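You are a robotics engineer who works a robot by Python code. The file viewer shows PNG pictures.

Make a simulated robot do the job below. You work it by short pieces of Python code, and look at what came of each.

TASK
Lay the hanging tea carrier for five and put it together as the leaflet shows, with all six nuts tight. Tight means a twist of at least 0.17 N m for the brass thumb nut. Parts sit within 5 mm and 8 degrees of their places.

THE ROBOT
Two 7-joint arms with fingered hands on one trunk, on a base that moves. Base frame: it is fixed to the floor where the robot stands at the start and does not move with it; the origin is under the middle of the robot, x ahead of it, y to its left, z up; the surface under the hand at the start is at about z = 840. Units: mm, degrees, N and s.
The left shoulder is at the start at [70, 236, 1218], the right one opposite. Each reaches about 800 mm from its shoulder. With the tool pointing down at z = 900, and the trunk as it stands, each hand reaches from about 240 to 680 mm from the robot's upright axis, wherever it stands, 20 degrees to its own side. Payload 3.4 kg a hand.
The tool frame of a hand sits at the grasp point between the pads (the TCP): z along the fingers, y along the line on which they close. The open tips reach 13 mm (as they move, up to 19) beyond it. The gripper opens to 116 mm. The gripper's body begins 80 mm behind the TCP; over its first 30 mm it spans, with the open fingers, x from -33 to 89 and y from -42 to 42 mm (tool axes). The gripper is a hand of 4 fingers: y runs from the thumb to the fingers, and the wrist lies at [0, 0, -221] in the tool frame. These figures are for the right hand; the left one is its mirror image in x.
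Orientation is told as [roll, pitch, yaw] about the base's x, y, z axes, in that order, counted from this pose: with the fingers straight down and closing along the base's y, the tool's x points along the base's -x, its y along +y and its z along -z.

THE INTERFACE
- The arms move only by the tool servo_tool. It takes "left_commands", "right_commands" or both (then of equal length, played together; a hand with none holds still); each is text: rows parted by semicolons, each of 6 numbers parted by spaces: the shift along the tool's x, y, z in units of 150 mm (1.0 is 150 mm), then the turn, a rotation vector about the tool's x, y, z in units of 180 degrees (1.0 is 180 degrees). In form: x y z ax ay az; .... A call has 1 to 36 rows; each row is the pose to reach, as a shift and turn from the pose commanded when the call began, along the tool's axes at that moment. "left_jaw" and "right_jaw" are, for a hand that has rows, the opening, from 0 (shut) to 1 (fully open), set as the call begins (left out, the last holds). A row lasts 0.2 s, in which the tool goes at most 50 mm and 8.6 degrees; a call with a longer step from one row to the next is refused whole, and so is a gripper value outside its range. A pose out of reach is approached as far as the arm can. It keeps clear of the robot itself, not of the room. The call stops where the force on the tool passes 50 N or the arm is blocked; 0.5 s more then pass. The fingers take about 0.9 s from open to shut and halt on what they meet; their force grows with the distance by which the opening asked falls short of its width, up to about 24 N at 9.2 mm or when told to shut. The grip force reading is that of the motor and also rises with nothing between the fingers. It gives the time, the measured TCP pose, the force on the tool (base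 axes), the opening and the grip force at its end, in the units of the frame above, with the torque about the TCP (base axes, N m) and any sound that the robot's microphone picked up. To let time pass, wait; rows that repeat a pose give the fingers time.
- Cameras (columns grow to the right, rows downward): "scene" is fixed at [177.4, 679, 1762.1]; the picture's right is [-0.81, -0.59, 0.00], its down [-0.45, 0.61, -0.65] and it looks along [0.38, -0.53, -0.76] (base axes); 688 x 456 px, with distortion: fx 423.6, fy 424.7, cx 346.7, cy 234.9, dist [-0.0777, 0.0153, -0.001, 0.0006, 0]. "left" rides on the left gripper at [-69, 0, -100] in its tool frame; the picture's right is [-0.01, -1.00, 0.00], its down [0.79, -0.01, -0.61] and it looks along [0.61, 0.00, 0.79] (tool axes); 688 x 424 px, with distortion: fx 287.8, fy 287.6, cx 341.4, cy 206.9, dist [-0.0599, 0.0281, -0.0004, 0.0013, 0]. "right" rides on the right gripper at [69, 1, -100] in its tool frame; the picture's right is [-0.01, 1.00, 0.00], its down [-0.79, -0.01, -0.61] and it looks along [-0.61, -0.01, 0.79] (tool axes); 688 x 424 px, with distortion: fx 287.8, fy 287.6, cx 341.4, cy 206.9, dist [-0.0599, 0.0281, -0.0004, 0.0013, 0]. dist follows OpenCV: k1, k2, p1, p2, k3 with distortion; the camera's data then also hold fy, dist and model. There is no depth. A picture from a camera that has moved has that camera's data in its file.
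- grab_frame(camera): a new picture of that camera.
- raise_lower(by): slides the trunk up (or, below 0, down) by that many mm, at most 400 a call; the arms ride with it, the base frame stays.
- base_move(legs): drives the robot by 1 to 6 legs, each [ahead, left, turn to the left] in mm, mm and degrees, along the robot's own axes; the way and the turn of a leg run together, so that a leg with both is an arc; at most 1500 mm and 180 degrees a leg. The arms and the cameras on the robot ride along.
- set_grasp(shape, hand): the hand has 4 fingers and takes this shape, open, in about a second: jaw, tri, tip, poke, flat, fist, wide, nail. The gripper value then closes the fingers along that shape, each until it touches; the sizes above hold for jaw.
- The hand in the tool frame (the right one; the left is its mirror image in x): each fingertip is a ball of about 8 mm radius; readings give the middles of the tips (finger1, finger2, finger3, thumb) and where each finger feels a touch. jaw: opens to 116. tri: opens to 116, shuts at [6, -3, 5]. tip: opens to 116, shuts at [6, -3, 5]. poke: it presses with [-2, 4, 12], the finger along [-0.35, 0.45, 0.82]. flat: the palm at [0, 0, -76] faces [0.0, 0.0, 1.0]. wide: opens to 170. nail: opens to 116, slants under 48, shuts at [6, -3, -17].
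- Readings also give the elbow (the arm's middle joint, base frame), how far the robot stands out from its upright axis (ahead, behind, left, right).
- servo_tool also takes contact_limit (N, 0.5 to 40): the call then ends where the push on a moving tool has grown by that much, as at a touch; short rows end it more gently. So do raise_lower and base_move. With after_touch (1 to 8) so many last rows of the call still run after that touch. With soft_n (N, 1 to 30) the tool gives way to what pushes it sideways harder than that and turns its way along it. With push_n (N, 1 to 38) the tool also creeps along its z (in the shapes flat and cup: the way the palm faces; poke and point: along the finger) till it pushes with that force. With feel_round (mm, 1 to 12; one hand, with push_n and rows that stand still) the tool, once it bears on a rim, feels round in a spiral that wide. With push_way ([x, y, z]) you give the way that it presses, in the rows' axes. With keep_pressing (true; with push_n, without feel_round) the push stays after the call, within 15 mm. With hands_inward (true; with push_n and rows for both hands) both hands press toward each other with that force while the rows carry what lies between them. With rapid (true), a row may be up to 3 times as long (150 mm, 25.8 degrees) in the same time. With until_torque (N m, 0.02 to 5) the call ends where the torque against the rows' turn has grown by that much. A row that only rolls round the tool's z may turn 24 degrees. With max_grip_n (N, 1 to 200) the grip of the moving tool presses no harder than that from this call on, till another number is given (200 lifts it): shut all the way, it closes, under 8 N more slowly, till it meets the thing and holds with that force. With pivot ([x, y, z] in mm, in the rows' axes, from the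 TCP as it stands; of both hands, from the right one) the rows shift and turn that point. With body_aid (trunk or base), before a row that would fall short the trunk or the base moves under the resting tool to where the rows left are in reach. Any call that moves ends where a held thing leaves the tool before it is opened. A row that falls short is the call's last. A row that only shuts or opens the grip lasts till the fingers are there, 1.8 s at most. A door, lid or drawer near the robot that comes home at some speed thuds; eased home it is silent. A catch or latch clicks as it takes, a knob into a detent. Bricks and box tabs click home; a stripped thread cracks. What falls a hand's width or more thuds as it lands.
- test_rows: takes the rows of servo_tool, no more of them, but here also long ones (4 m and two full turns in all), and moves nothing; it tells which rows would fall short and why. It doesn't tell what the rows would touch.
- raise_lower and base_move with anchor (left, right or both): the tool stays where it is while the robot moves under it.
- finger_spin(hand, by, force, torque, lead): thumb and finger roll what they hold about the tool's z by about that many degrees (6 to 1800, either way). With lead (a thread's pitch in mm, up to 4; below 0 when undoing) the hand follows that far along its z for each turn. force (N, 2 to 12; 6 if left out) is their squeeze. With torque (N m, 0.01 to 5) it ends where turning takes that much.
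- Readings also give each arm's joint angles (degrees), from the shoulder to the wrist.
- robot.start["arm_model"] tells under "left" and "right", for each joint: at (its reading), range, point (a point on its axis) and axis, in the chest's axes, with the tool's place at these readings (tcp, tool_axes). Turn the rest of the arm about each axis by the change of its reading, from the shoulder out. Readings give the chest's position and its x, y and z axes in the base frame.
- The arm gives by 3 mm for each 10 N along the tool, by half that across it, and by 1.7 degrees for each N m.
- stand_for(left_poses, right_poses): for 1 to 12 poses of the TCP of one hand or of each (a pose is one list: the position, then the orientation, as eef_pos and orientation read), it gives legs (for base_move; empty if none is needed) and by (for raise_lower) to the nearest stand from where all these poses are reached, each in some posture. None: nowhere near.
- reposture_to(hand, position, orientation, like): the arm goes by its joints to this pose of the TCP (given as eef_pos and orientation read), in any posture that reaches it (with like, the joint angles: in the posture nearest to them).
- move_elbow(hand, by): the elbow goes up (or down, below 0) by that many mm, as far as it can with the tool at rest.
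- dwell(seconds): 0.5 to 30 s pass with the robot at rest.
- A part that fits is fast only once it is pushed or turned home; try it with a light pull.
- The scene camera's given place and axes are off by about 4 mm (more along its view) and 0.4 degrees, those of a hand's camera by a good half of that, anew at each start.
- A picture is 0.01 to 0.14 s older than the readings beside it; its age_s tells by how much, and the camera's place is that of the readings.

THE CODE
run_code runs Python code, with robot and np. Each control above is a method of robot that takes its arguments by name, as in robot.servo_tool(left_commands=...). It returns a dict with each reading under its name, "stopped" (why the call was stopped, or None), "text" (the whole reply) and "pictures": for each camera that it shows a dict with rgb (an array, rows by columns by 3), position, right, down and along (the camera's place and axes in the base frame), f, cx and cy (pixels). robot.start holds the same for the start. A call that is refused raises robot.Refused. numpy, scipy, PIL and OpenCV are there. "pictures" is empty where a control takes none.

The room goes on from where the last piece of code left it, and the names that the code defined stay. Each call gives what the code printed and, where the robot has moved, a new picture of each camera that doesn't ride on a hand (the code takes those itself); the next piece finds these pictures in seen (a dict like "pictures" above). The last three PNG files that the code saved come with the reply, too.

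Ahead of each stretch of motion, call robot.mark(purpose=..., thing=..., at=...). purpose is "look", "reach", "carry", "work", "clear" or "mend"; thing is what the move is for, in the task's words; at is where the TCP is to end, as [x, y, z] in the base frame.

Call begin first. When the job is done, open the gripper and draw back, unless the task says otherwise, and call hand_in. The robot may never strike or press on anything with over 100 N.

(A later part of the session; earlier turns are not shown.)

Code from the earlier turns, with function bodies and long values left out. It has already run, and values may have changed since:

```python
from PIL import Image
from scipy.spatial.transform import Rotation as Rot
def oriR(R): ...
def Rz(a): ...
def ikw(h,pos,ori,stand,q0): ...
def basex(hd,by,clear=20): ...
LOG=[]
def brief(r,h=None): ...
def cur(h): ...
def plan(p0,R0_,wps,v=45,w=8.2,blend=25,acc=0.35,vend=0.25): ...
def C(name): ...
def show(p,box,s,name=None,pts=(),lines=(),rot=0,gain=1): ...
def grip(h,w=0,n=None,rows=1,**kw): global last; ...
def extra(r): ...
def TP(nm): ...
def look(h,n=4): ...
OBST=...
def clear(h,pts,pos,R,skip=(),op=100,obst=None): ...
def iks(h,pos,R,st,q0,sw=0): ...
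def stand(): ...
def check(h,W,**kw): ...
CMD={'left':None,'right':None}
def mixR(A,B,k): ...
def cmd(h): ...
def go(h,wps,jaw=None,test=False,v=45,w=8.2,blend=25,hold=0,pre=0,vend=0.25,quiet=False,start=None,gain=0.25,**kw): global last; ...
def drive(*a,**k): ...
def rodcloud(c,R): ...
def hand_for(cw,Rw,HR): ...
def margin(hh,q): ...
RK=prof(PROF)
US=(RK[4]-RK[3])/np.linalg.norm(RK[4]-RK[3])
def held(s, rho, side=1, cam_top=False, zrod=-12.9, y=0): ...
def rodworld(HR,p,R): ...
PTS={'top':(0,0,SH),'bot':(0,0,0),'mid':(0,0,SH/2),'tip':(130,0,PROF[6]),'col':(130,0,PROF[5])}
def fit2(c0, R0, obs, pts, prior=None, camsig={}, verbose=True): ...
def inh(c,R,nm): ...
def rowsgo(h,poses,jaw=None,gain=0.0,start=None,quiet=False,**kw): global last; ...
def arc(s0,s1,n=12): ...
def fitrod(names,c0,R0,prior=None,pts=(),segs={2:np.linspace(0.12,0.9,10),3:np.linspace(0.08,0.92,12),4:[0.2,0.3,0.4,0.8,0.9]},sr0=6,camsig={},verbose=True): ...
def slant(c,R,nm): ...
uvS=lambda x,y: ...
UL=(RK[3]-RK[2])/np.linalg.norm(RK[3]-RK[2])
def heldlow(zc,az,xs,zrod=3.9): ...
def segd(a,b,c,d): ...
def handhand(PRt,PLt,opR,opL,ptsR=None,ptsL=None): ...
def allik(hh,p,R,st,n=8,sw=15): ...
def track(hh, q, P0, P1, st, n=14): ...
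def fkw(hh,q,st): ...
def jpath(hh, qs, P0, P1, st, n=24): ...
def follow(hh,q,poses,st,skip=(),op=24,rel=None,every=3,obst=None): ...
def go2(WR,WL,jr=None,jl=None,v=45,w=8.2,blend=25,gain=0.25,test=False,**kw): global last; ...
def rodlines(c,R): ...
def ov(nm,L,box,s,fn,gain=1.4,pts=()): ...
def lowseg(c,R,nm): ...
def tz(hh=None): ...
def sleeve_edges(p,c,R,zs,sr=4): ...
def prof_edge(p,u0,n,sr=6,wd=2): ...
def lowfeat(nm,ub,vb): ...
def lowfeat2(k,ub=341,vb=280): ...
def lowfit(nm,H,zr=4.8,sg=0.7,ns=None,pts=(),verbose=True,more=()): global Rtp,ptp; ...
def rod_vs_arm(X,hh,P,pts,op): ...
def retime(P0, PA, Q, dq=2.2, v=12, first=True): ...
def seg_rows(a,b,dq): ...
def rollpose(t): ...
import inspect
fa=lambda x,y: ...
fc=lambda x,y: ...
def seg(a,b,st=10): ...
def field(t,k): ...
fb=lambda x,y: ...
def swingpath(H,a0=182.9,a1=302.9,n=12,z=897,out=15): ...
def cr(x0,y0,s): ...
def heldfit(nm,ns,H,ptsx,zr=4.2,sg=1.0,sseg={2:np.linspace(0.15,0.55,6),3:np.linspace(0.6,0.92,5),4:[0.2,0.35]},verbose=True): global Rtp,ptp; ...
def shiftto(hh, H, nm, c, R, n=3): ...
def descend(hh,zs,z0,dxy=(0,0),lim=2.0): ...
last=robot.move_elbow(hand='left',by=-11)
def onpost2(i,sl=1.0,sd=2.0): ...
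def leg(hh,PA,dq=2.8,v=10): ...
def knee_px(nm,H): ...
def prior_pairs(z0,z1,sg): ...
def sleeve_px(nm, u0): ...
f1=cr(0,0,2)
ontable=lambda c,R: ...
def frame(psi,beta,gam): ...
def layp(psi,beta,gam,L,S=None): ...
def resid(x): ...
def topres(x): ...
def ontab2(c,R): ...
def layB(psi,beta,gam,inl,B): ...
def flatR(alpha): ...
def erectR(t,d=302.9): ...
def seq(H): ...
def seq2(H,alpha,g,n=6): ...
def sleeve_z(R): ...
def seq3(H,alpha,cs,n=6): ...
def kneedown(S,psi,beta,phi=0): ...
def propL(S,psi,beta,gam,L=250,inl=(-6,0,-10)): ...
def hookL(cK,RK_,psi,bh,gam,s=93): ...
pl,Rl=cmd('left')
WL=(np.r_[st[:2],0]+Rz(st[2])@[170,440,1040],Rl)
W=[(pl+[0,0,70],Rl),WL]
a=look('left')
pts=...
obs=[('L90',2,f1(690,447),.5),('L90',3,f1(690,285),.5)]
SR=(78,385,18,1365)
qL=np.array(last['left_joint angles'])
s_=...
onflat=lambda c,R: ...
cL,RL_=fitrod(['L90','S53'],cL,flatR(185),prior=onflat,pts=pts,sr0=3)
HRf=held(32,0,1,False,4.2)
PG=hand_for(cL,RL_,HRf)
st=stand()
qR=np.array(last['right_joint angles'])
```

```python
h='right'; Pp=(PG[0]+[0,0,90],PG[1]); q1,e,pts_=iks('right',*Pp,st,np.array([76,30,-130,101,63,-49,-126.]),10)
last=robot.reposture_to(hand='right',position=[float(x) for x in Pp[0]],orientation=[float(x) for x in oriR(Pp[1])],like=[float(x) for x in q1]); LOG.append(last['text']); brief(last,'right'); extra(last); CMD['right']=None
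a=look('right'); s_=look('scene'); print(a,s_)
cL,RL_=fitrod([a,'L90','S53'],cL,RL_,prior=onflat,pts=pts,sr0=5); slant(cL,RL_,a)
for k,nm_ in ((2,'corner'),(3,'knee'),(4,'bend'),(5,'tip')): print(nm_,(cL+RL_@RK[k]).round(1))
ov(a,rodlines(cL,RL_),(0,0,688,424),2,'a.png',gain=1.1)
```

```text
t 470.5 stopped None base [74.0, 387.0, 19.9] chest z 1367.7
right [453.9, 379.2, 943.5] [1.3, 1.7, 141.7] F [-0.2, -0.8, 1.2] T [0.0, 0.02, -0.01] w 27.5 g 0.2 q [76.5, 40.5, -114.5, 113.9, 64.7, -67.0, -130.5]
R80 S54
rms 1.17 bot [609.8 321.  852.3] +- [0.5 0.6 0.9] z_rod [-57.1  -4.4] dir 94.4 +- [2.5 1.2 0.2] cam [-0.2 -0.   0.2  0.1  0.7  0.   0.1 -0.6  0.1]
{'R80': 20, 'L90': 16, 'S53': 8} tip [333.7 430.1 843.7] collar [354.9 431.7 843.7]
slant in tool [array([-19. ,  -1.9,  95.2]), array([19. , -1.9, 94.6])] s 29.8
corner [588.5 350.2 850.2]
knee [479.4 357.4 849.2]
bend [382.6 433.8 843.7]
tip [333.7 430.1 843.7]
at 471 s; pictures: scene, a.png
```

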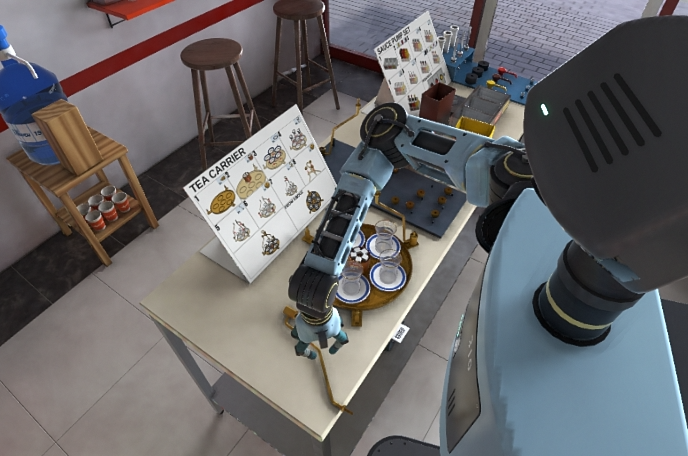

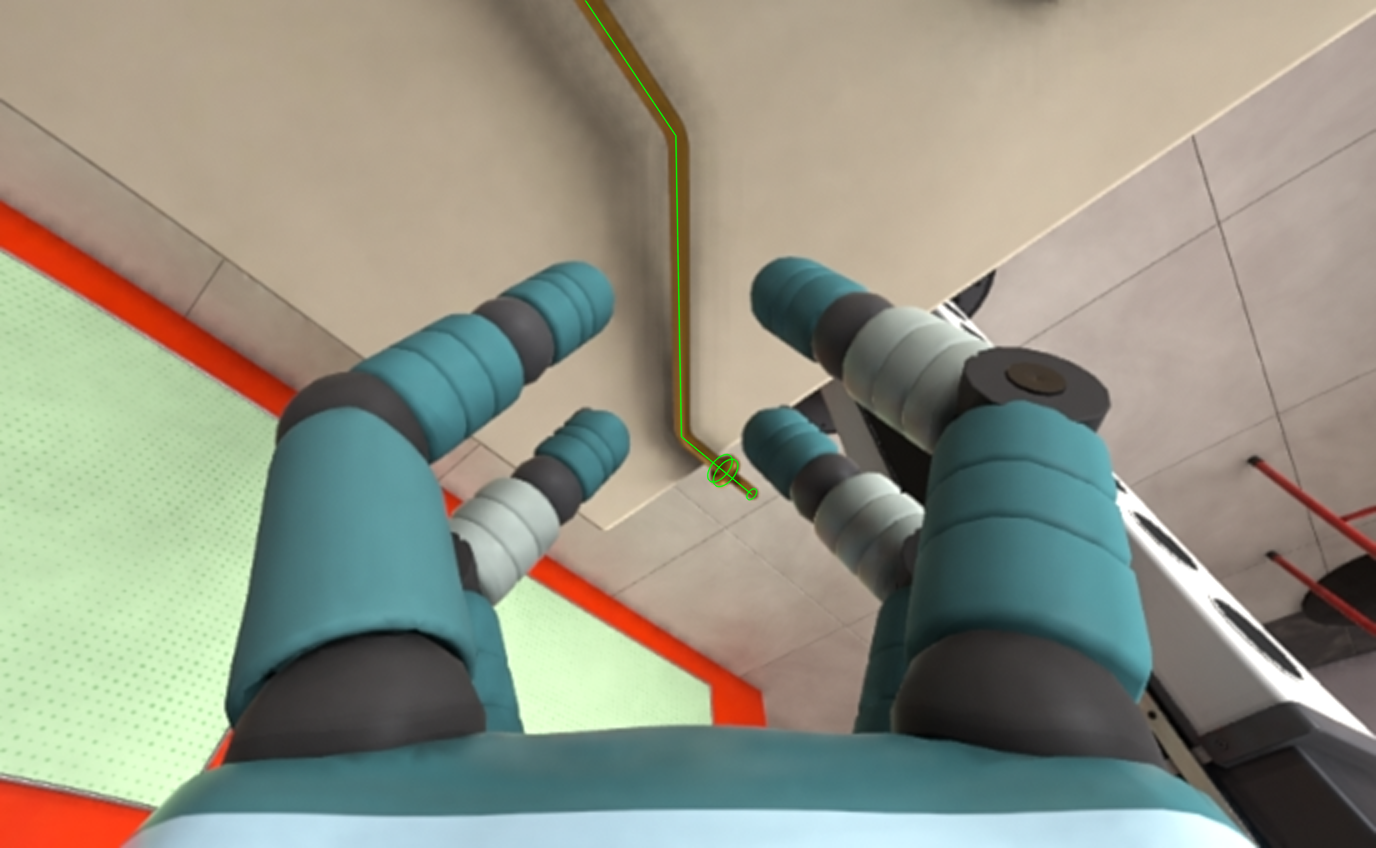

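```python
gpt=cL+RL_@(RK[3]+US*32); dirs=RL_@US; az=np.degrees(np.arctan2(dirs[1],dirs[0])); print(gpt,az)
Rg=hand_for(np.zeros(3),flatR(az+42.7),HRf)[1]; print(oriR(Rg))
go('right',[(np.r_[gpt[:2],866],Rg)],jaw=20,v=30,max_grip_n=15)
a=look('right'); c_,R_=fitrod([a,'R80','S53'],cL,RL_,prior=onflat,sr0=4,pts=pts[3:]); slant(c_,R_,a)
pc,Rc=cmd('right'); Hh=inh(c_,R_,a); A_,B_=Hh[0]+Hh[1]@RK[3],Hh[0]+Hh[1]@RK[4]; ym=(A_+(B_-A_)*(0-A_[0])/(B_[0]-A_[0]))[1]; print('y',ym)
rowsgo('right',[(pc+Rc@[0,ym,0]-[0,0,z],Rc) for z in (4,7,9,10,11,12,13,14)],contact_limit=2.5)
```

```text
[454.32 377.21 847.81] 141.71964642269145
[  0.     0.   141.72]
t 472.1 stopped None base [74.0, 387.0, 19.9] chest z 1366.5
right [455.5, 377.0, 864.9] [0.1, 0.1, 142.1] F [0.0, -0.9, 0.3] T [0.02, 0.01, -0.03] w 19.3 g 0.1 q [68.6, 36.0, -118.2, 101.9, 59.6, -56.4, -132.4]
  err [ 1.18 -0.21 -1.1 ]
rms 1.05 bot [609.6 320.6 852.8] +- [0.5 0.5 0.9] z_rod [-57.1  -4.3] dir 94.3 +- [1.5 0.7 0.1] cam [ 0.1  0.4  0.1 -0.2  0.1  0.1  0.  -0.6  0.2]
{'R81': 21, 'R80': 20, 'S53': 7} tip [333.7 430.  843.4] collar [354.9 431.6 843.5]
slant in tool [array([-19. ,   0.1,  17.8]), array([19. ,  0.4, 16.1])] s 31.1
y 0.2743232022478026
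t 474.5 stopped stopped in row 8 (right hand): the force on the tool changed by as much as was asked; the commanded pose now lies on the row's line, as far along as the tool got base [74.0, 387.0, 19.9] chest z 1366.5
right [453.9, 375.4, 853.4] [0.1, 0.1, 142.1] F [-0.6, 0.4, 1.9] T [0.01, 0.02, 0.0] w 20.5 g 0.0 q [67.2, 35.2, -118.5, 99.9, 58.8, -55.1, -132.5]
  err [0. 0. 0.]
at 474 s; pictures: scene
```

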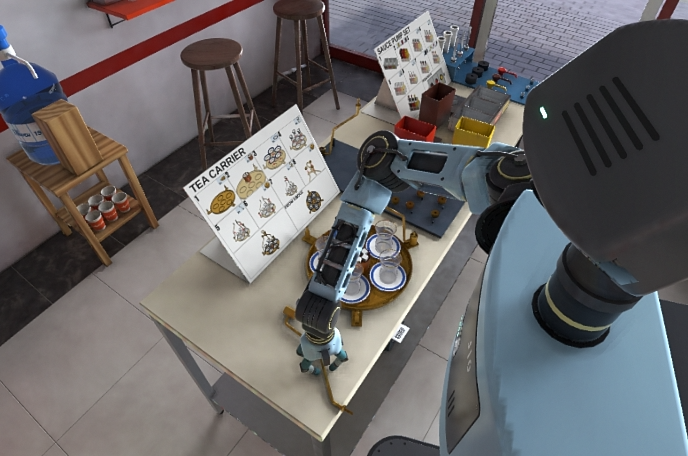

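```python
grip('right',0,14,rows=1); tz('right')
a=look('right'); print(a); ptp,Rtp=TP(a)
c8,R8=fitrod([a],c_,R_,prior=lambda c,R:onflat(c,R)+list((c[:2]-c_[:2])/3),sr0=6); slant(c8,R8,a); ov(a,rodlines(c8,R8),(200,0,500,380),3,'a.png',gain=1.1)
```

```text
t 475.3 stopped None base [74.0, 387.0, 19.9] chest z 1366.5
right [455.0, 376.9, 854.6] [0.1, 0.2, 142.1] F [-0.7, -0.2, 2.9] T [-0.04, 0.0, -0.01] w 3.7 g 0.1 q [67.2, 35.3, -118.5, 100.2, 58.6, -55.2, -132.3]
  tips [[19.1, 9.8, 5.6], [-19.1, 11.1, 4.2], [-18.9, -11.4, 3.8], [19.2, -10.9, 4.9]] {'right_touch': [[18.0, 7.9, 10.5], None, [-18.8, -3.1, 7.0], [17.9, -5.8, 9.5]]}
right touch z at -x [7.0] at +x [10.5, 9.5] mean 9.0 w 3.7 g 0.1
R82
rms 0.88 bot [609.5 319.8 853.2] +- [0.7 0.6 0.8] z_rod [-57.1  -4.4] dir 94.4 +- [1.5 0.8 0.1] cam [0.  0.  0.1]
{'R82': 21} tip [333.5 428.6 842.9] collar [354.7 430.3 843.2]
slant in tool [array([-19. ,  -0.3,   6.8]), array([19. , -0.1,  5.2])] s 31.6
at 475 s; pictures: scene, a.png
```

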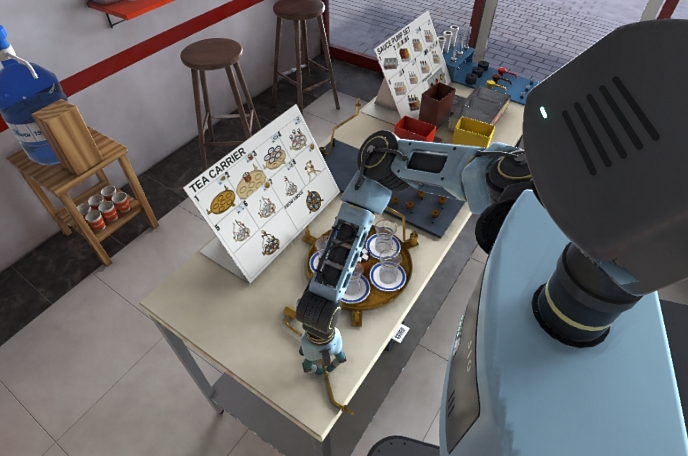

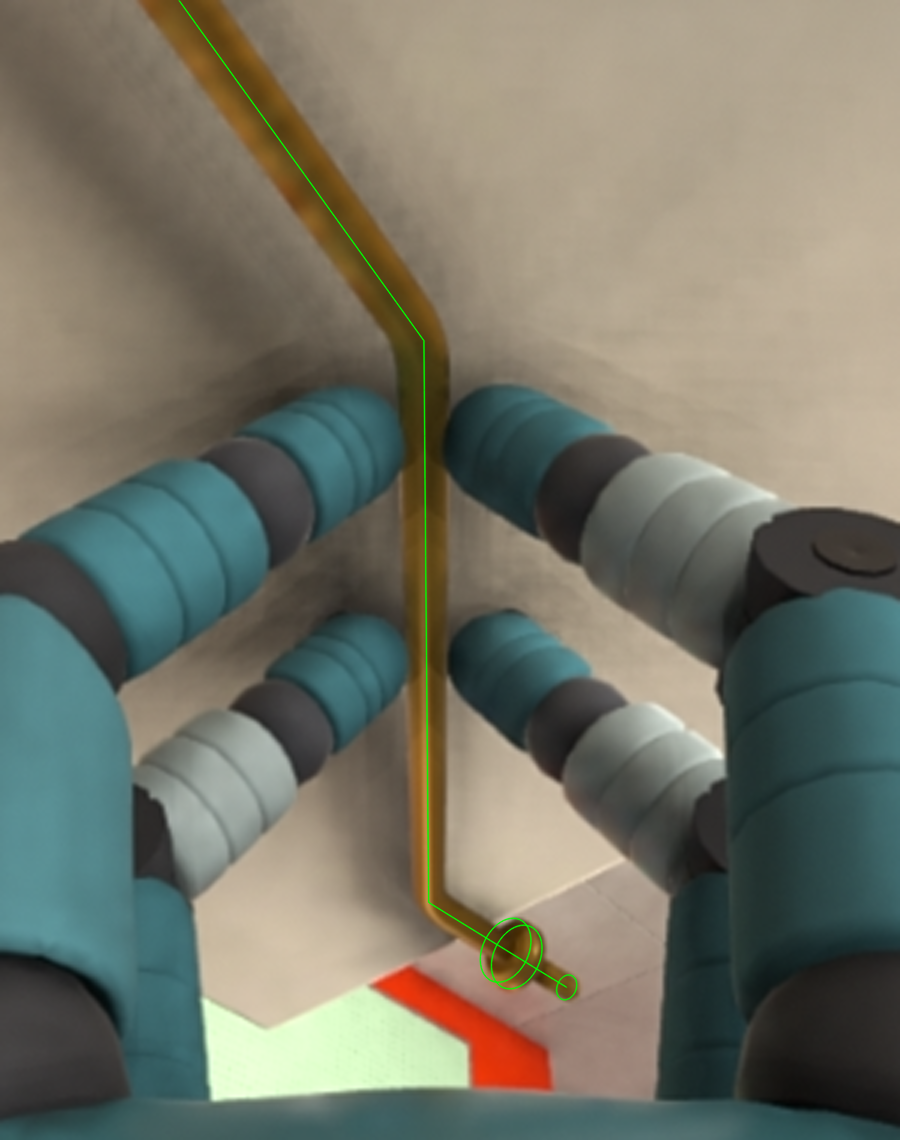

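```python
pc,Rc=cmd('right'); print(pc)
rowsgo('right',[(pc,Rc)]*3,jaw=0,max_grip_n=13); tz('right'); print(last['right_fingertips'],last['right_touch'])
```

```text
[453.9 375.4 853.4]
t 476.2 stopped None base [74.0, 387.0, 19.9] chest z 1366.5
right [455.4, 376.6, 854.6] [0.1, 0.0, 142.1] F [-1.0, 0.7, 1.1] T [0.03, 0.0, -0.01] w 3.7 g 13.0 q [67.2, 35.4, -118.4, 100.1, 58.9, -55.1, -132.6]
  err [1.5 1.2 1.2]
right touch z at -x [6.1, 6.3] at +x [6.2, 4.7] mean 5.82 w 3.7 g 13.0
[[18.7, 8.1, 5.2], [-19.2, 7.9, 4.3], [-19.2, -7.6, 4.4], [18.7, -8.5, 4.7]] [[18.7, 3.4, 6.2], [-19.4, 2.6, 6.1], [-17.6, -3.5, 6.3], [19.1, -3.6, 4.7]]
at 476 s; pictures: scene
```

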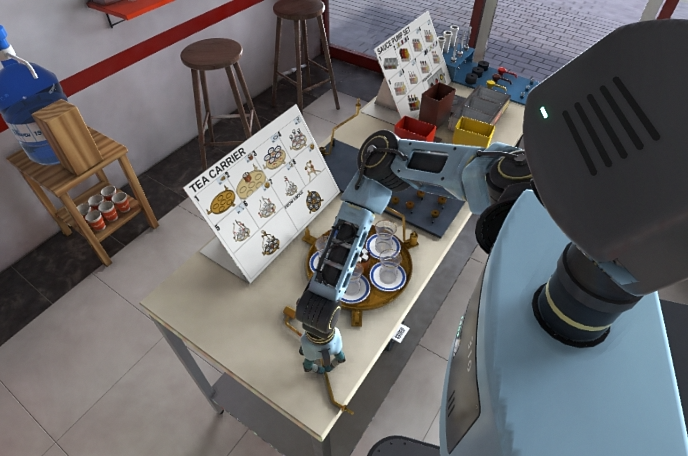

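```python
pm,Rm=cur('right'); CMD['right']=(pm,Rm); Ha=inh(c8,R8,'R82')
ax=np.cross([0,0,1],(pm-c8)*[1,1,0]); ax/=np.linalg.norm(ax); dR=Rot.from_rotvec(-ax*np.radians(1.3)).as_matrix()
robot.mark(purpose='mend',thing='carrier arm: turn it round on the table',at=[593,385,857])
rowsgo('right',[(pm+[0,0,z],mixR(Rm,dR@Rm,z/7)) for z in (1.5,3.5,5.5,7)]); tz('right')
a=look('right'); print(a); ptp,Rtp=TP(a); c9,R9=rodworld(Ha,ptp,Rtp)
print(c9.round(1),(c9+R9@PTS['col']).round(1)); ov(a,rodlines(c9,R9),(200,0,500,380),3,'a.png',gain=1.1)
```

```text
t 477.6 stopped None base [74.0, 387.0, 19.9] chest z 1366.5
right [454.8, 375.8, 860.6] [0.4, -0.9, 142.0] F [0.2, 0.1, 1.3] T [-0.02, -0.01, 0.02] w 0.0 g 5.7 q [67.9, 36.1, -118.0, 100.8, 60.8, -55.3, -133.9]
  err [-0.6 -0.8 -1. ]
no touch
R83
[609.8 318.8 856.6] [354.8 429.6 852.1]
at 478 s; pictures: scene, a.png
```

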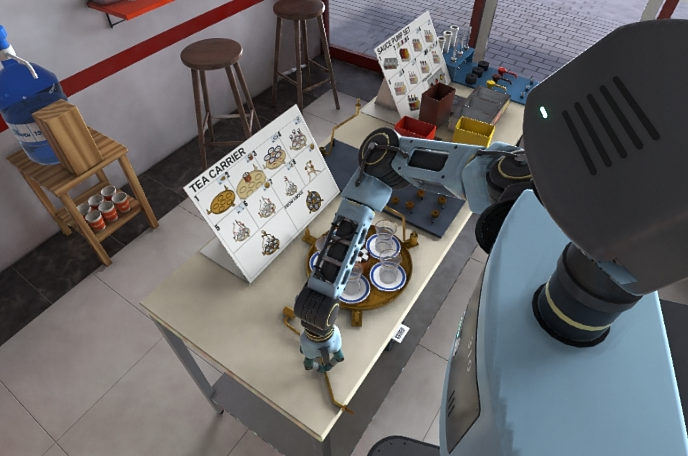

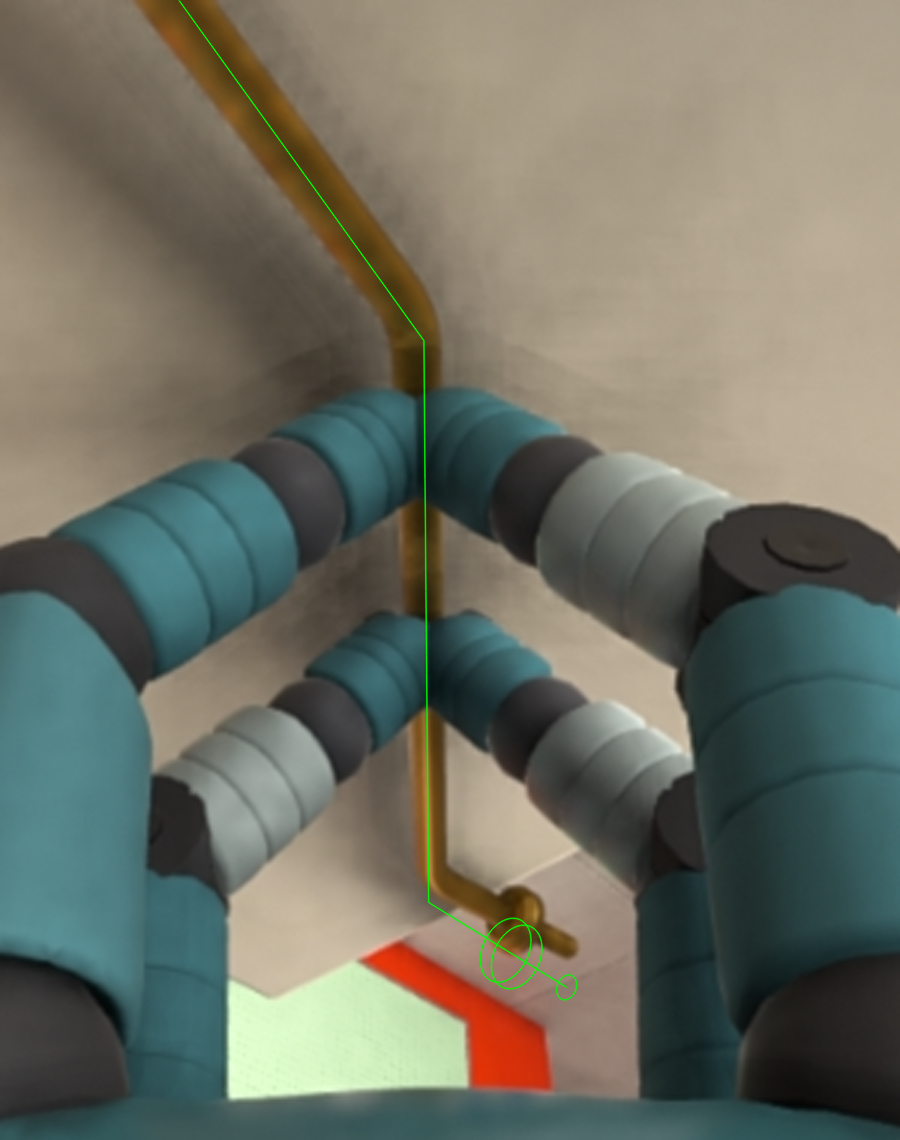

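```python
ptp,Rtp=TP('R83'); cA,RA=fitrod(['R83'],c8,R8,prior=lambda c,R:onflat(c,R)+list((c[:2]-c8[:2])/3),sr0=8)
def lowgrip(c,R,zc,z):
    P=c+R@(RK[2]+UL*(zc-RK[2][2])/UL[2]); d=R@UL; x=-np.r_[d[:2],0]; x/=np.linalg.norm(x); zt=np.array([0,0,-1.]); return np.r_[P[:2],z],np.c_[x,np.cross(zt,x),zt]
PLg=lowgrip(cA,RA,90,855); pc,Rc=cmd('right')
W=[(pc+[0,0,14],Rc),(PLg[0]+[0,0,19],PLg[1]),(PLg[0]+[0,0,9],PLg[1])]
pos,rot=plan(pc,Rc,W,v=25,blend=8); Q,_=follow('right',np.array(last['right_joint angles']),list(zip(pos,rot)),stand(),skip=('F',),every=3)
check('right',W,v=25,blend=8)
robot.mark(purpose='mend',thing='carrier arm lying on the table: grip it near its balance point',at=PLg[0].round().tolist())
go('right',W,jaw=22,v=25,blend=8)
a=look('right'); print(a); cA,RA=fitrod([a,'R83'],cA,RA,prior=onflat,sr0=4); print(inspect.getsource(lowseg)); lowseg(cA,RA,a)
ov(a,rodlines(cA,RA),(200,0,500,380),3,'a.png',gain=1.1)
```

```text
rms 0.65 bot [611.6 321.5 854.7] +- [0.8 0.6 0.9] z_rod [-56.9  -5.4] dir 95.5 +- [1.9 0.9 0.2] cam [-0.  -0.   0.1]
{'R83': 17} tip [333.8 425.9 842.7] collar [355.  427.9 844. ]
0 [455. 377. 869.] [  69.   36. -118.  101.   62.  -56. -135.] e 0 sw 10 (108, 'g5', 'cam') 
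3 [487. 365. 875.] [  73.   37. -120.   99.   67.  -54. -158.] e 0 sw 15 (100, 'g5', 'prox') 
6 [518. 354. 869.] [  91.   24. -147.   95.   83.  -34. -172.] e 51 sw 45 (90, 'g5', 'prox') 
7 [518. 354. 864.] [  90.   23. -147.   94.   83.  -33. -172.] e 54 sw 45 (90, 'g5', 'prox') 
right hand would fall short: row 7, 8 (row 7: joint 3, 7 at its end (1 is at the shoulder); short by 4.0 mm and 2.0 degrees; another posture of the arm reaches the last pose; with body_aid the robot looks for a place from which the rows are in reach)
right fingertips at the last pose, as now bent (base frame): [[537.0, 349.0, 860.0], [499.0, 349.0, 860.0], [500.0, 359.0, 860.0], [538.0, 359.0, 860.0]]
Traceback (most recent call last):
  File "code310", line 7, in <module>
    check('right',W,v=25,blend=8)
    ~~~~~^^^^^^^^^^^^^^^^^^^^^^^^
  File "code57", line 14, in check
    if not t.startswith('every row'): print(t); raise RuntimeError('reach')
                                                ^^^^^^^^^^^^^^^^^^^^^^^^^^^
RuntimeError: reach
at 478 s; pictures: scene
```

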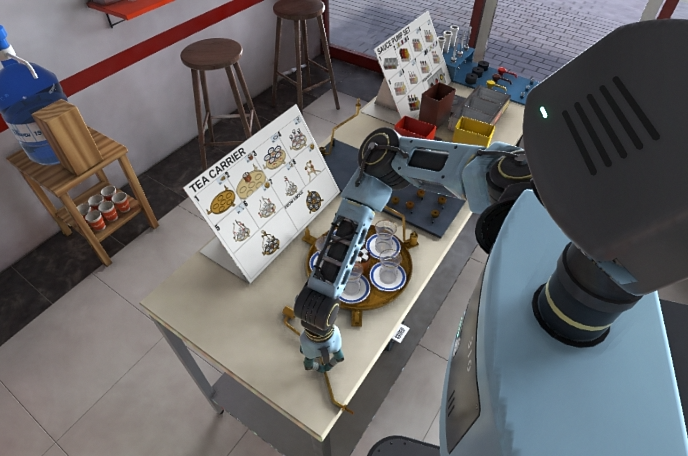

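```python
st=stand(); qR=np.array(last['right_joint angles'])
for zc in (90,100):
  PLg=lowgrip(cA,RA,zc,855); Pflip=(PLg[0],PLg[1]@Rz(180))
  for sw in (-40,-20,0,20,40):
    q,e,pts_=iks('right',*Pflip,st,np.array([70,35,-120,98,66,-54,0.]),sw); print(zc,sw,q.round(),round(e,1),'j7 for camera at the sleeve side',round(q[6]-180))
```

```text
90 -40 [ 20.  32. -50.  90.  37. -81. -26.] 0.0 j7 for camera at the sleeve side -206
90 -20 [ 36.  39. -72.  90.  49. -72. -16.] 0.0 j7 for camera at the sleeve side -196
90 0 [ 55.  41. -98.  90.  60. -61.  -8.] 0.0 j7 for camera at the sleeve side -188
90 20 [  73.   36. -122.   90.   71.  -49.   -1.] 0.0 j7 for camera at the sleeve side -181
90 40 [  85.   26. -142.   90.   83.  -36.    3.] 0.0 j7 for camera at the sleeve side -177
100 -40 [ 19.  33. -50.  92.  36. -81. -25.] 0.0 j7 for camera at the sleeve side -205
100 -20 [ 35.  40. -73.  92.  48. -72. -15.] 0.0 j7 for camera at the sleeve side -195
100 0 [ 55.  41. -99.  92.  59. -61.  -6.] 0.0 j7 for camera at the sleeve side -186
100 20 [  73.   36. -123.   92.   70.  -49.    1.] 0.0 j7 for camera at the sleeve side -179
100 40 [  86.   25. -143.   92.   80.  -36.    7.] 0.0 j7 for camera at the sleeve side -173
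at 478 s; pictures: none, as the robot has not moved
```

```python
PLg=lowgrip(cA,RA,92,855); res=[]
for s_ in [(bx,by,hd,1366) for hd in (20,28,35,42) for by in (387,430,470,510) for bx in (10,45,74)]:
    q,e,pts_=ikw('right',PLg[0],PLg[1]@Rz(180),s_,qR+[0,0,0,0,0,0,130]); j7=q[6]-180
    if e>2: continue
    for key in ((33,(430,360)),(15,(430,400))):
        PP=seq3(HRf,*key); q0,e,pts_=ikw('right',*PP[0],s_,q); Qf=[q0]; m=margin('right',q0).min() if e<2 else -1; dm=999
        for P in PP[1:]:
            qq,e,pts_=ikw('right',*P,s_,Qf[-1]); Qf.append(qq); m=min(m,margin('right',qq).min() if e<2 else -1); dm=min(dm,segd(pts_[3]*[1,1,0],pts_[5]*[1,1,0],np.array([s_[0],s_[1],0.]),np.array([s_[0],s_[1],1.])))
        res.append((round(j7),round(m),round(dm),round(abs(np.diff(Qf,axis=0)).max(1).sum()),key,s_,q0.round().astype(int).tolist(),Qf[-1].round().astype(int).tolist()))
for r in sorted(res,key=lambda r:-min(r[0]+172+6,r[1]))[:14]: print(r)
```

```text
(-172, 4, 290, 207, (33, (430, 360)), (74, 387, 35, 1366), [69, 51, -115, 86, 76, -48, -2], [30, 74, -137, 103, -84, -111, 108])
(-172, 3, 263, 200, (15, (430, 400)), (74, 387, 35, 1366), [67, 53, -113, 87, 74, -49, 16], [33, 73, -141, 103, -83, -112, 109])
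(-177, 15, 290, 207, (33, (430, 360)), (74, 387, 28, 1366), [68, 40, -112, 79, 78, -52, -6], [33, 76, -131, 104, -89, -98, 107])
(-177, 8, 263, 203, (15, (430, 400)), (74, 387, 28, 1366), [67, 43, -111, 80, 76, -52, 11], [39, 75, -139, 104, -88, -100, 107])
(-178, 10, 311, 212, (33, (430, 360)), (45, 387, 35, 1366), [69, 49, -114, 79, 81, -48, -9], [32, 76, -135, 102, -83, -105, 111])
(-178, 8, 286, 206, (15, (430, 400)), (45, 387, 35, 1366), [67, 51, -112, 80, 80, -49, 8], [35, 76, -139, 102, -83, -106, 112])
(-175, 0, 322, 223, (33, (430, 360)), (74, 430, 35, 1366), [70, 58, -118, 90, 75, -46, -4], [30, 74, -143, 97, -82, -115, 115])
(-175, 0, 292, 209, (15, (430, 400)), (74, 430, 35, 1366), [68, 60, -116, 91, 74, -46, 13], [30, 74, -142, 97, -82, -115, 115])
(-174, 0, 311, 222, (33, (430, 360)), (45, 387, 42, 1366), [69, 60, -117, 86, 79, -45, -5], [21, 75, -131, 99, -79, -115, 114])
(-174, 0, 286, 207, (15, (430, 400)), (45, 387, 42, 1366), [68, 62, -115, 87, 78, -45, 12], [21, 75, -131, 99, -79, -115, 114])
(-167, 0, 290, 210, (33, (430, 360)), (74, 387, 42, 1366), [69, 61, -118, 92, 73, -45, 2], [0, 75, -111, 100, -85, -114, 110])
(-167, 0, 263, 202, (15, (430, 400)), (74, 387, 42, 1366), [67, 64, -116, 94, 72, -45, 19], [0, 75, -111, 100, -85, -114, 110])
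(-178, 0, 341, 239, (33, (430, 360)), (45, 430, 42, 1366), [70, 66, -120, 89, 79, -42, -8], [0, 77, -113, 93, -81, -115, 120])
(-178, 0, 313, 229, (15, (430, 400)), (45, 430, 42, 1366), [68, 68, -119, 90, 78, -42, 9], [0, 77, -113, 93, -81, -115, 120])
at 478 s; pictures: none, as the robot has not moved
```

```python
PLg=lowgrip(cA,RA,90,855); PLg=(PLg[0],PLg[1]@Rz(180)); pc,Rc=cmd('right')
W=[(pc+[0,0,16],mixR(Rc,PLg[1],.02)),((pc+PLg[0])/2+[0,0,26],mixR(Rc,PLg[1],.5)),(PLg[0]+[0,0,19],PLg[1]),(PLg[0]+[0,0,9],PLg[1])]
print(np.degrees(Rot.from_matrix(Rc.T@PLg[1]).as_rotvec()))
pos,rot=plan(pc,Rc,W,v=25,w=16,blend=8); Q,_=follow('right',np.array(last['right_joint angles']),list(zip(pos,rot)),stand(),skip=('F',),every=3)
pos,rot=plan(pc,Rc,W,v=25,blend=8); print(len(pos))
check('right',W,v=25,blend=8)
go('right',W,jaw=22,v=25,blend=8)
a=look('right'); print(a); cA,RA=fitrod([a,'R83'],cA,RA,prior=onflat,sr0=4); lowseg(cA,RA,a)
for k,nm_ in ((2,'corner'),(3,'knee'),(4,'bend'),(5,'tip')): print(nm_,(cA+RA@RK[k]).round(1))
ov(a,rodlines(cA,RA),(200,0,500,380),3,'a.png',gain=1.1)
```

```text
[  1.76  -0.13 144.89]
0 [455. 377. 870.] [  69.   36. -117.  102.   62.  -56. -133.] e 0 sw 10 (107, 'g5', 'cam') 
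3 [473. 370. 881.] [  66.   40. -111.  102.   62.  -60.  -98.] e 0 sw 6 (91, 'g5', 'cam') 
6 [494. 362. 882.] [  61.   42. -103.   99.   61.  -62.  -56.] e 0 sw 2 (94, 'P2', 'elbow') 
9 [515. 355. 875.] [ 56.  43. -96.  95.  60. -64. -15.] e 0 sw -1 (86, 'P2', 'elbow') 
11 [518. 354. 864.] [ 54.  42. -96.  92.  60. -63.  -8.] e 0 sw -2 (83, 'P2', 'elbow') 
21
t 482.3 stopped None base [74.0, 387.0, 19.9] chest z 1367.6
right [517.4, 351.8, 863.5] [0.3, -0.2, -3.0] F [0.8, -0.2, -0.3] T [0.03, -0.01, 0.0] w 20.5 g 0.1 q [52.9, 42.9, -94.2, 93.5, 58.2, -63.5, -8.0]
  err [-0.82 -1.98 -0.5 ]
R84
rms 0.97 bot [612.8 322.4 854.5] +- [0.7 0.7 0.9] z_rod [-57.   -5.6] dir 95.7 +- [1.9 0.9 0.2] cam [ 0.3  0.5  0.2 -0.3 -0.5 -0.1]
{'R84': 13, 'R83': 17} tip [334.6 425.7 843.7] collar [355.8 427.7 844.8]
low in tool [array([-19. ,   2.7,  12.2]), array([19. ,  2.4, 13.7])] zc 91.6 az -88.9
corner [590.9 351.1 854.1]
knee [481.8 356.  849.1]
bend [383.3 430.4 846.1]
tip [334.6 425.7 843.7]
at 482 s; pictures: scene, a.png
```

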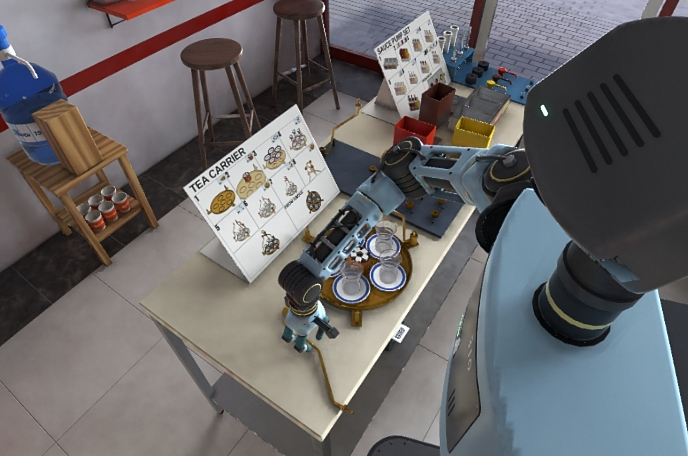

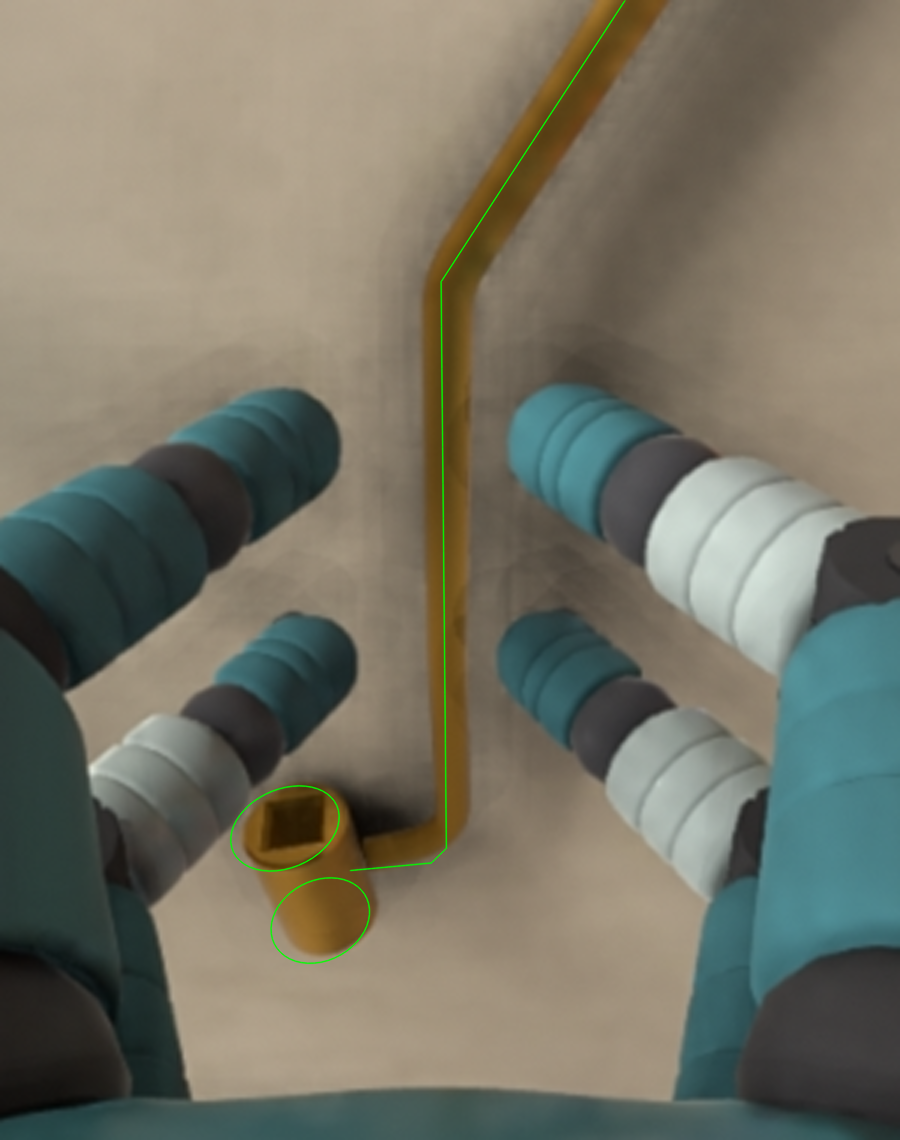

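```python
pc,Rc=cmd('right'); pm,_=cur('right'); print(pc-pm)
tg=pm+Rc@[0,2.8,0]; rowsgo('right',[(np.r_[tg[:2]+(pc-pm)[:2]*.5,z],Rc) for z in (860,857,855,853.5,852.6)],jaw=15,contact_limit=7)
pc,Rc=cmd('right'); rowsgo('right',[(pc,Rc)]*4,jaw=0,max_grip_n=13); tz('right'); print(last['right_fingertips'],last['right_touch'])
```

```text
[0.61 1.48 0.38]
t 483.6 stopped None base [74.0, 387.0, 19.9] chest z 1367.7
right [517.0, 353.1, 854.1] [0.3, -0.3, -2.9] F [1.4, -1.0, 4.8] T [-0.07, 0.03, 0.0] w 15.1 g 0.0 q [52.0, 41.3, -94.4, 90.9, 57.8, -62.3, -8.5]
  err [-0.85 -2.24  1.5 ]
t 484.9 stopped None base [74.0, 387.0, 19.9] chest z 1367.1
right [517.5, 356.3, 853.3] [0.4, -0.3, -2.9] F [-0.5, 1.1, 4.8] T [0.06, 0.0, 0.0] w 5.5 g 13.0 q [52.0, 41.3, -94.4, 90.9, 57.7, -62.2, -8.4]
  err [-0.35  0.96  0.7 ]
right touch z at -x [5.0, 4.2] at +x [5.8, 3.8] mean 4.7 w 5.5 g 13.0
[[19.5, 8.9, 3.7], [-19.0, 9.2, 3.6], [-18.7, -8.5, 3.6], [18.6, -9.1, 4.7]] [[18.5, 4.3, 5.8], [-17.7, 3.6, 5.0], [-19.2, -3.9, 4.2], [18.4, -4.2, 3.8]]
at 485 s; pictures: scene
```

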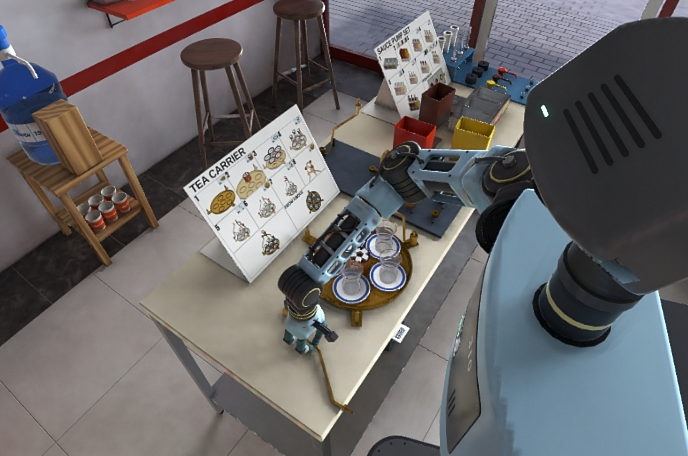

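```python
pm,Rm=cur('right'); a0=look('right'); pc,Rc=cmd('right')
rowsgo('right',[(np.r_[pc[:2],z],Rc) for z in (855,857.5,860.5,863,864.5)]); tz('right')
a=look('right'); s_=look('scene'); print(a0,a,s_)
Image.fromarray(np.hstack([show(C(n),(240,0,460,380),3,None,gain=1.1) for n in (a0,a)])).save('a.png')
```

```text
t 486.3 stopped None base [74.0, 387.0, 19.9] chest z 1367.4
right [517.8, 354.4, 865.0] [0.3, -0.4, -2.9] F [0.2, 0.2, -1.1] T [-0.02, 0.02, 0.0] w 5.5 g 13.1 q [52.7, 42.5, -93.9, 93.2, 58.0, -63.7, -7.9]
  err [-0.05 -0.94  0.5 ]
right touch z at -x [4.9, 4.0] at +x [5.2, 5.1] mean 4.8 w 5.5 g 13.1
R85 R86 S55
at 486 s; pictures: scene, a.png
```

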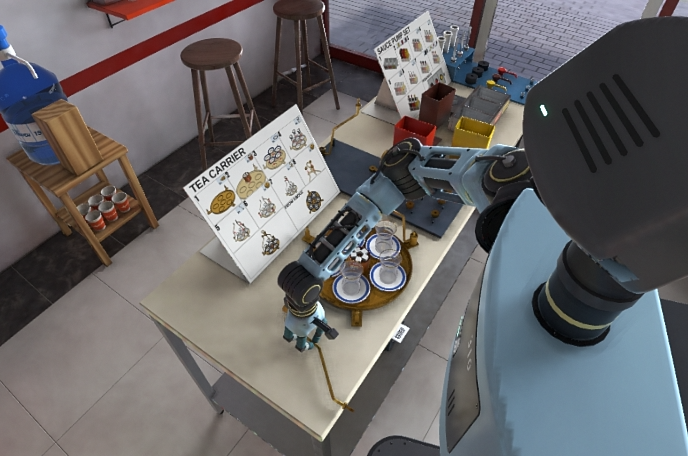

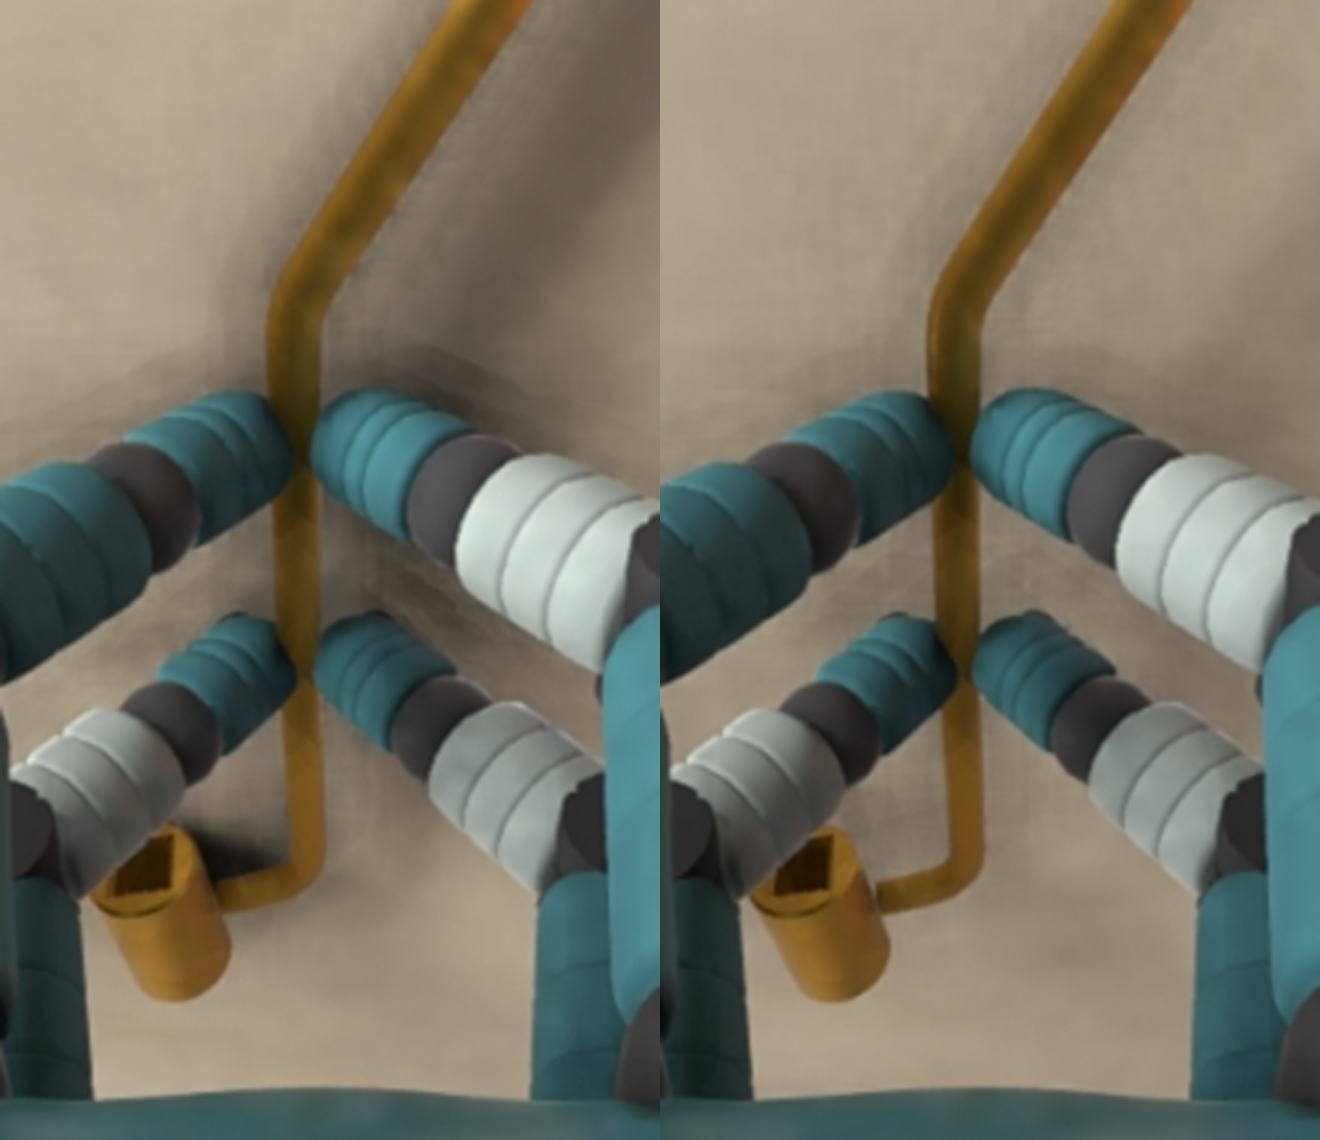

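```python
ptp,Rtp=TP('R86')
cB=cA+[0,0,10]; ptsx=[('R86','top',cr(240,0,3)(805-660,868),.6)]
def prior_low(c,R,zr=5.0,sg=0.8):
    a,b=Rtp.T@(c+R@RK[2]-ptp),Rtp.T@(c+R@RK[3]-ptp); return [((a+(b-a)*(xx-a[0])/(b[0]-a[0]))[2]-zr)/sg for xx in (-19,19)]
cB,RB=fitrod(['R86','S55'],cB,RA,prior=lambda c,R:prior_low(c,R)+[(R[2,0]+.055)/.02],pts=ptsx,sr0=6); lowseg(cB,RB,'R86')
Hl=inh(cB,RB,'R86'); al0=np.degrees(np.arctan2(RB[1,2],RB[0,2]))%360; pc,Rc=cmd('right'); com=np.array([43,0,89.]); g0=cB+RB@com; g1=np.array([432,358,0])+flatR(33)@com; print(al0,g0,g1)
PA=[]
for t in np.linspace(0,1,25)[1:]:
    Rt=Rz((33-al0)*t)@Rc; p=pc+np.r_[(g1-g0)[:2]*t,0]+[0,14*np.sin(np.pi*t),0]; PA.append((p,Rt))
Q,_=follow('right',np.array(last['right_joint angles']),PA,stand(),skip=('F',),op=6,rel=rodcloud(*Hl),every=4)
m=leg('right',PA,dq=5.5,v=10)
pc,Rc=cmd('right'); rowsgo('right',[(np.r_[pc[:2],z],Rc) for z in (862,859.5,858,857,856)],contact_limit=2.5); tz('right')
a=look('right'); s_=look('scene'); print(a,s_); cB,RB=rodworld(Hl,*TP(a)); ov(a,rodlines(cB,RB),(200,0,500,380),3,'a.png',gain=1.1)
```

```text
rms 1.15 bot [613.8 321.9 863.2] +- [0.9 0.5 0.8] z_rod [-57.   -5.6] dir 95.5 +- [1.2 0.8 0.2] cam [-0.7  0.  -0.   0.7 -0.   0.1]
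{'R86': 11, 'S55': 20} tip [335.7 425.  849.8] collar [356.9 427.1 850.2]
low in tool [array([-19. ,  -1.2,   4.7]), array([19. , -1.4,  5.6])] zc 92.1 az -93.6
185.59672621087736 [521.15 355.9  858.72] [530.06 370.41   0.  ]
0 [518. 358. 864.] [ 52.  41. -93.  92.  58. -65.  -2.] e 0 sw -4 (81, 'P2', 'elbow') (111, 'g5')
4 [520. 367. 864.] [ 50.  39. -89.  90.  57. -67.  22.] e 0 sw -8 (78, 'P2', 'elbow') (88, 'g5')
8 [521. 374. 864.] [ 47.  38. -85.  89.  55. -69.  46.] e 0 sw -11 (76, 'P2', 'elbow') (62, 'g5')
12 [523. 377. 864.] [ 44.  37. -81.  88.  53. -71.  70.] e 0 sw -15 (75, 'P2', 'elbow') (68, 'g5')
16 [524. 377. 864.] [ 41.  36. -77.  88.  51. -73.  94.] e 0 sw -18 (76, 'P2', 'elbow') (93, 'g5')
20 [526. 373. 864.] [ 38.  36. -72.  88.  49. -74. 117.] e 0 sw -22 (77, 'P2', 'elbow') (118, 'leaf1')
23 [527. 370. 864.] [ 35.  36. -69.  88.  48. -75. 135.] e 0 sw -24 (79, 'P2', 'elbow') (62, 'leaf1')
28 rows
t 492.3 stopped None base [74.0, 387.0, 19.9] chest z 1366.7
right [526.3, 369.7, 864.2] [0.1, 0.0, -155.6] F [0.7, -0.7, -1.9] T [0.03, -0.02, 0.02] w 5.5 g 13.3 q [36.1, 36.9, -69.6, 89.3, 48.2, -75.1, 135.6]
  err [-0.46 -0.15 -0.3 ]
right touch z at -x [5.0, 4.9] at +x [6.0, 6.0] mean 5.48 w 5.5 g 13.3
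   predicted q [ 35.  36. -69.  88.  48. -75. 135.]
t 493.5 stopped None base [74.0, 387.0, 19.9] chest z 1366.7
right [526.5, 369.7, 856.1] [0.1, 0.0, -155.6] F [0.1, 0.3, -0.2] T [0.01, -0.07, -0.01] w 5.6 g 13.2 q [35.7, 36.2, -69.8, 87.7, 47.7, -74.1, 135.1]
  err [-0.26 -0.15  0.1 ]
right touch z at -x [4.3, 5.7] at +x [5.5, 5.1] mean 5.15 w 5.6 g 13.2
R87 S56
at 494 s; pictures: scene, a.png
```

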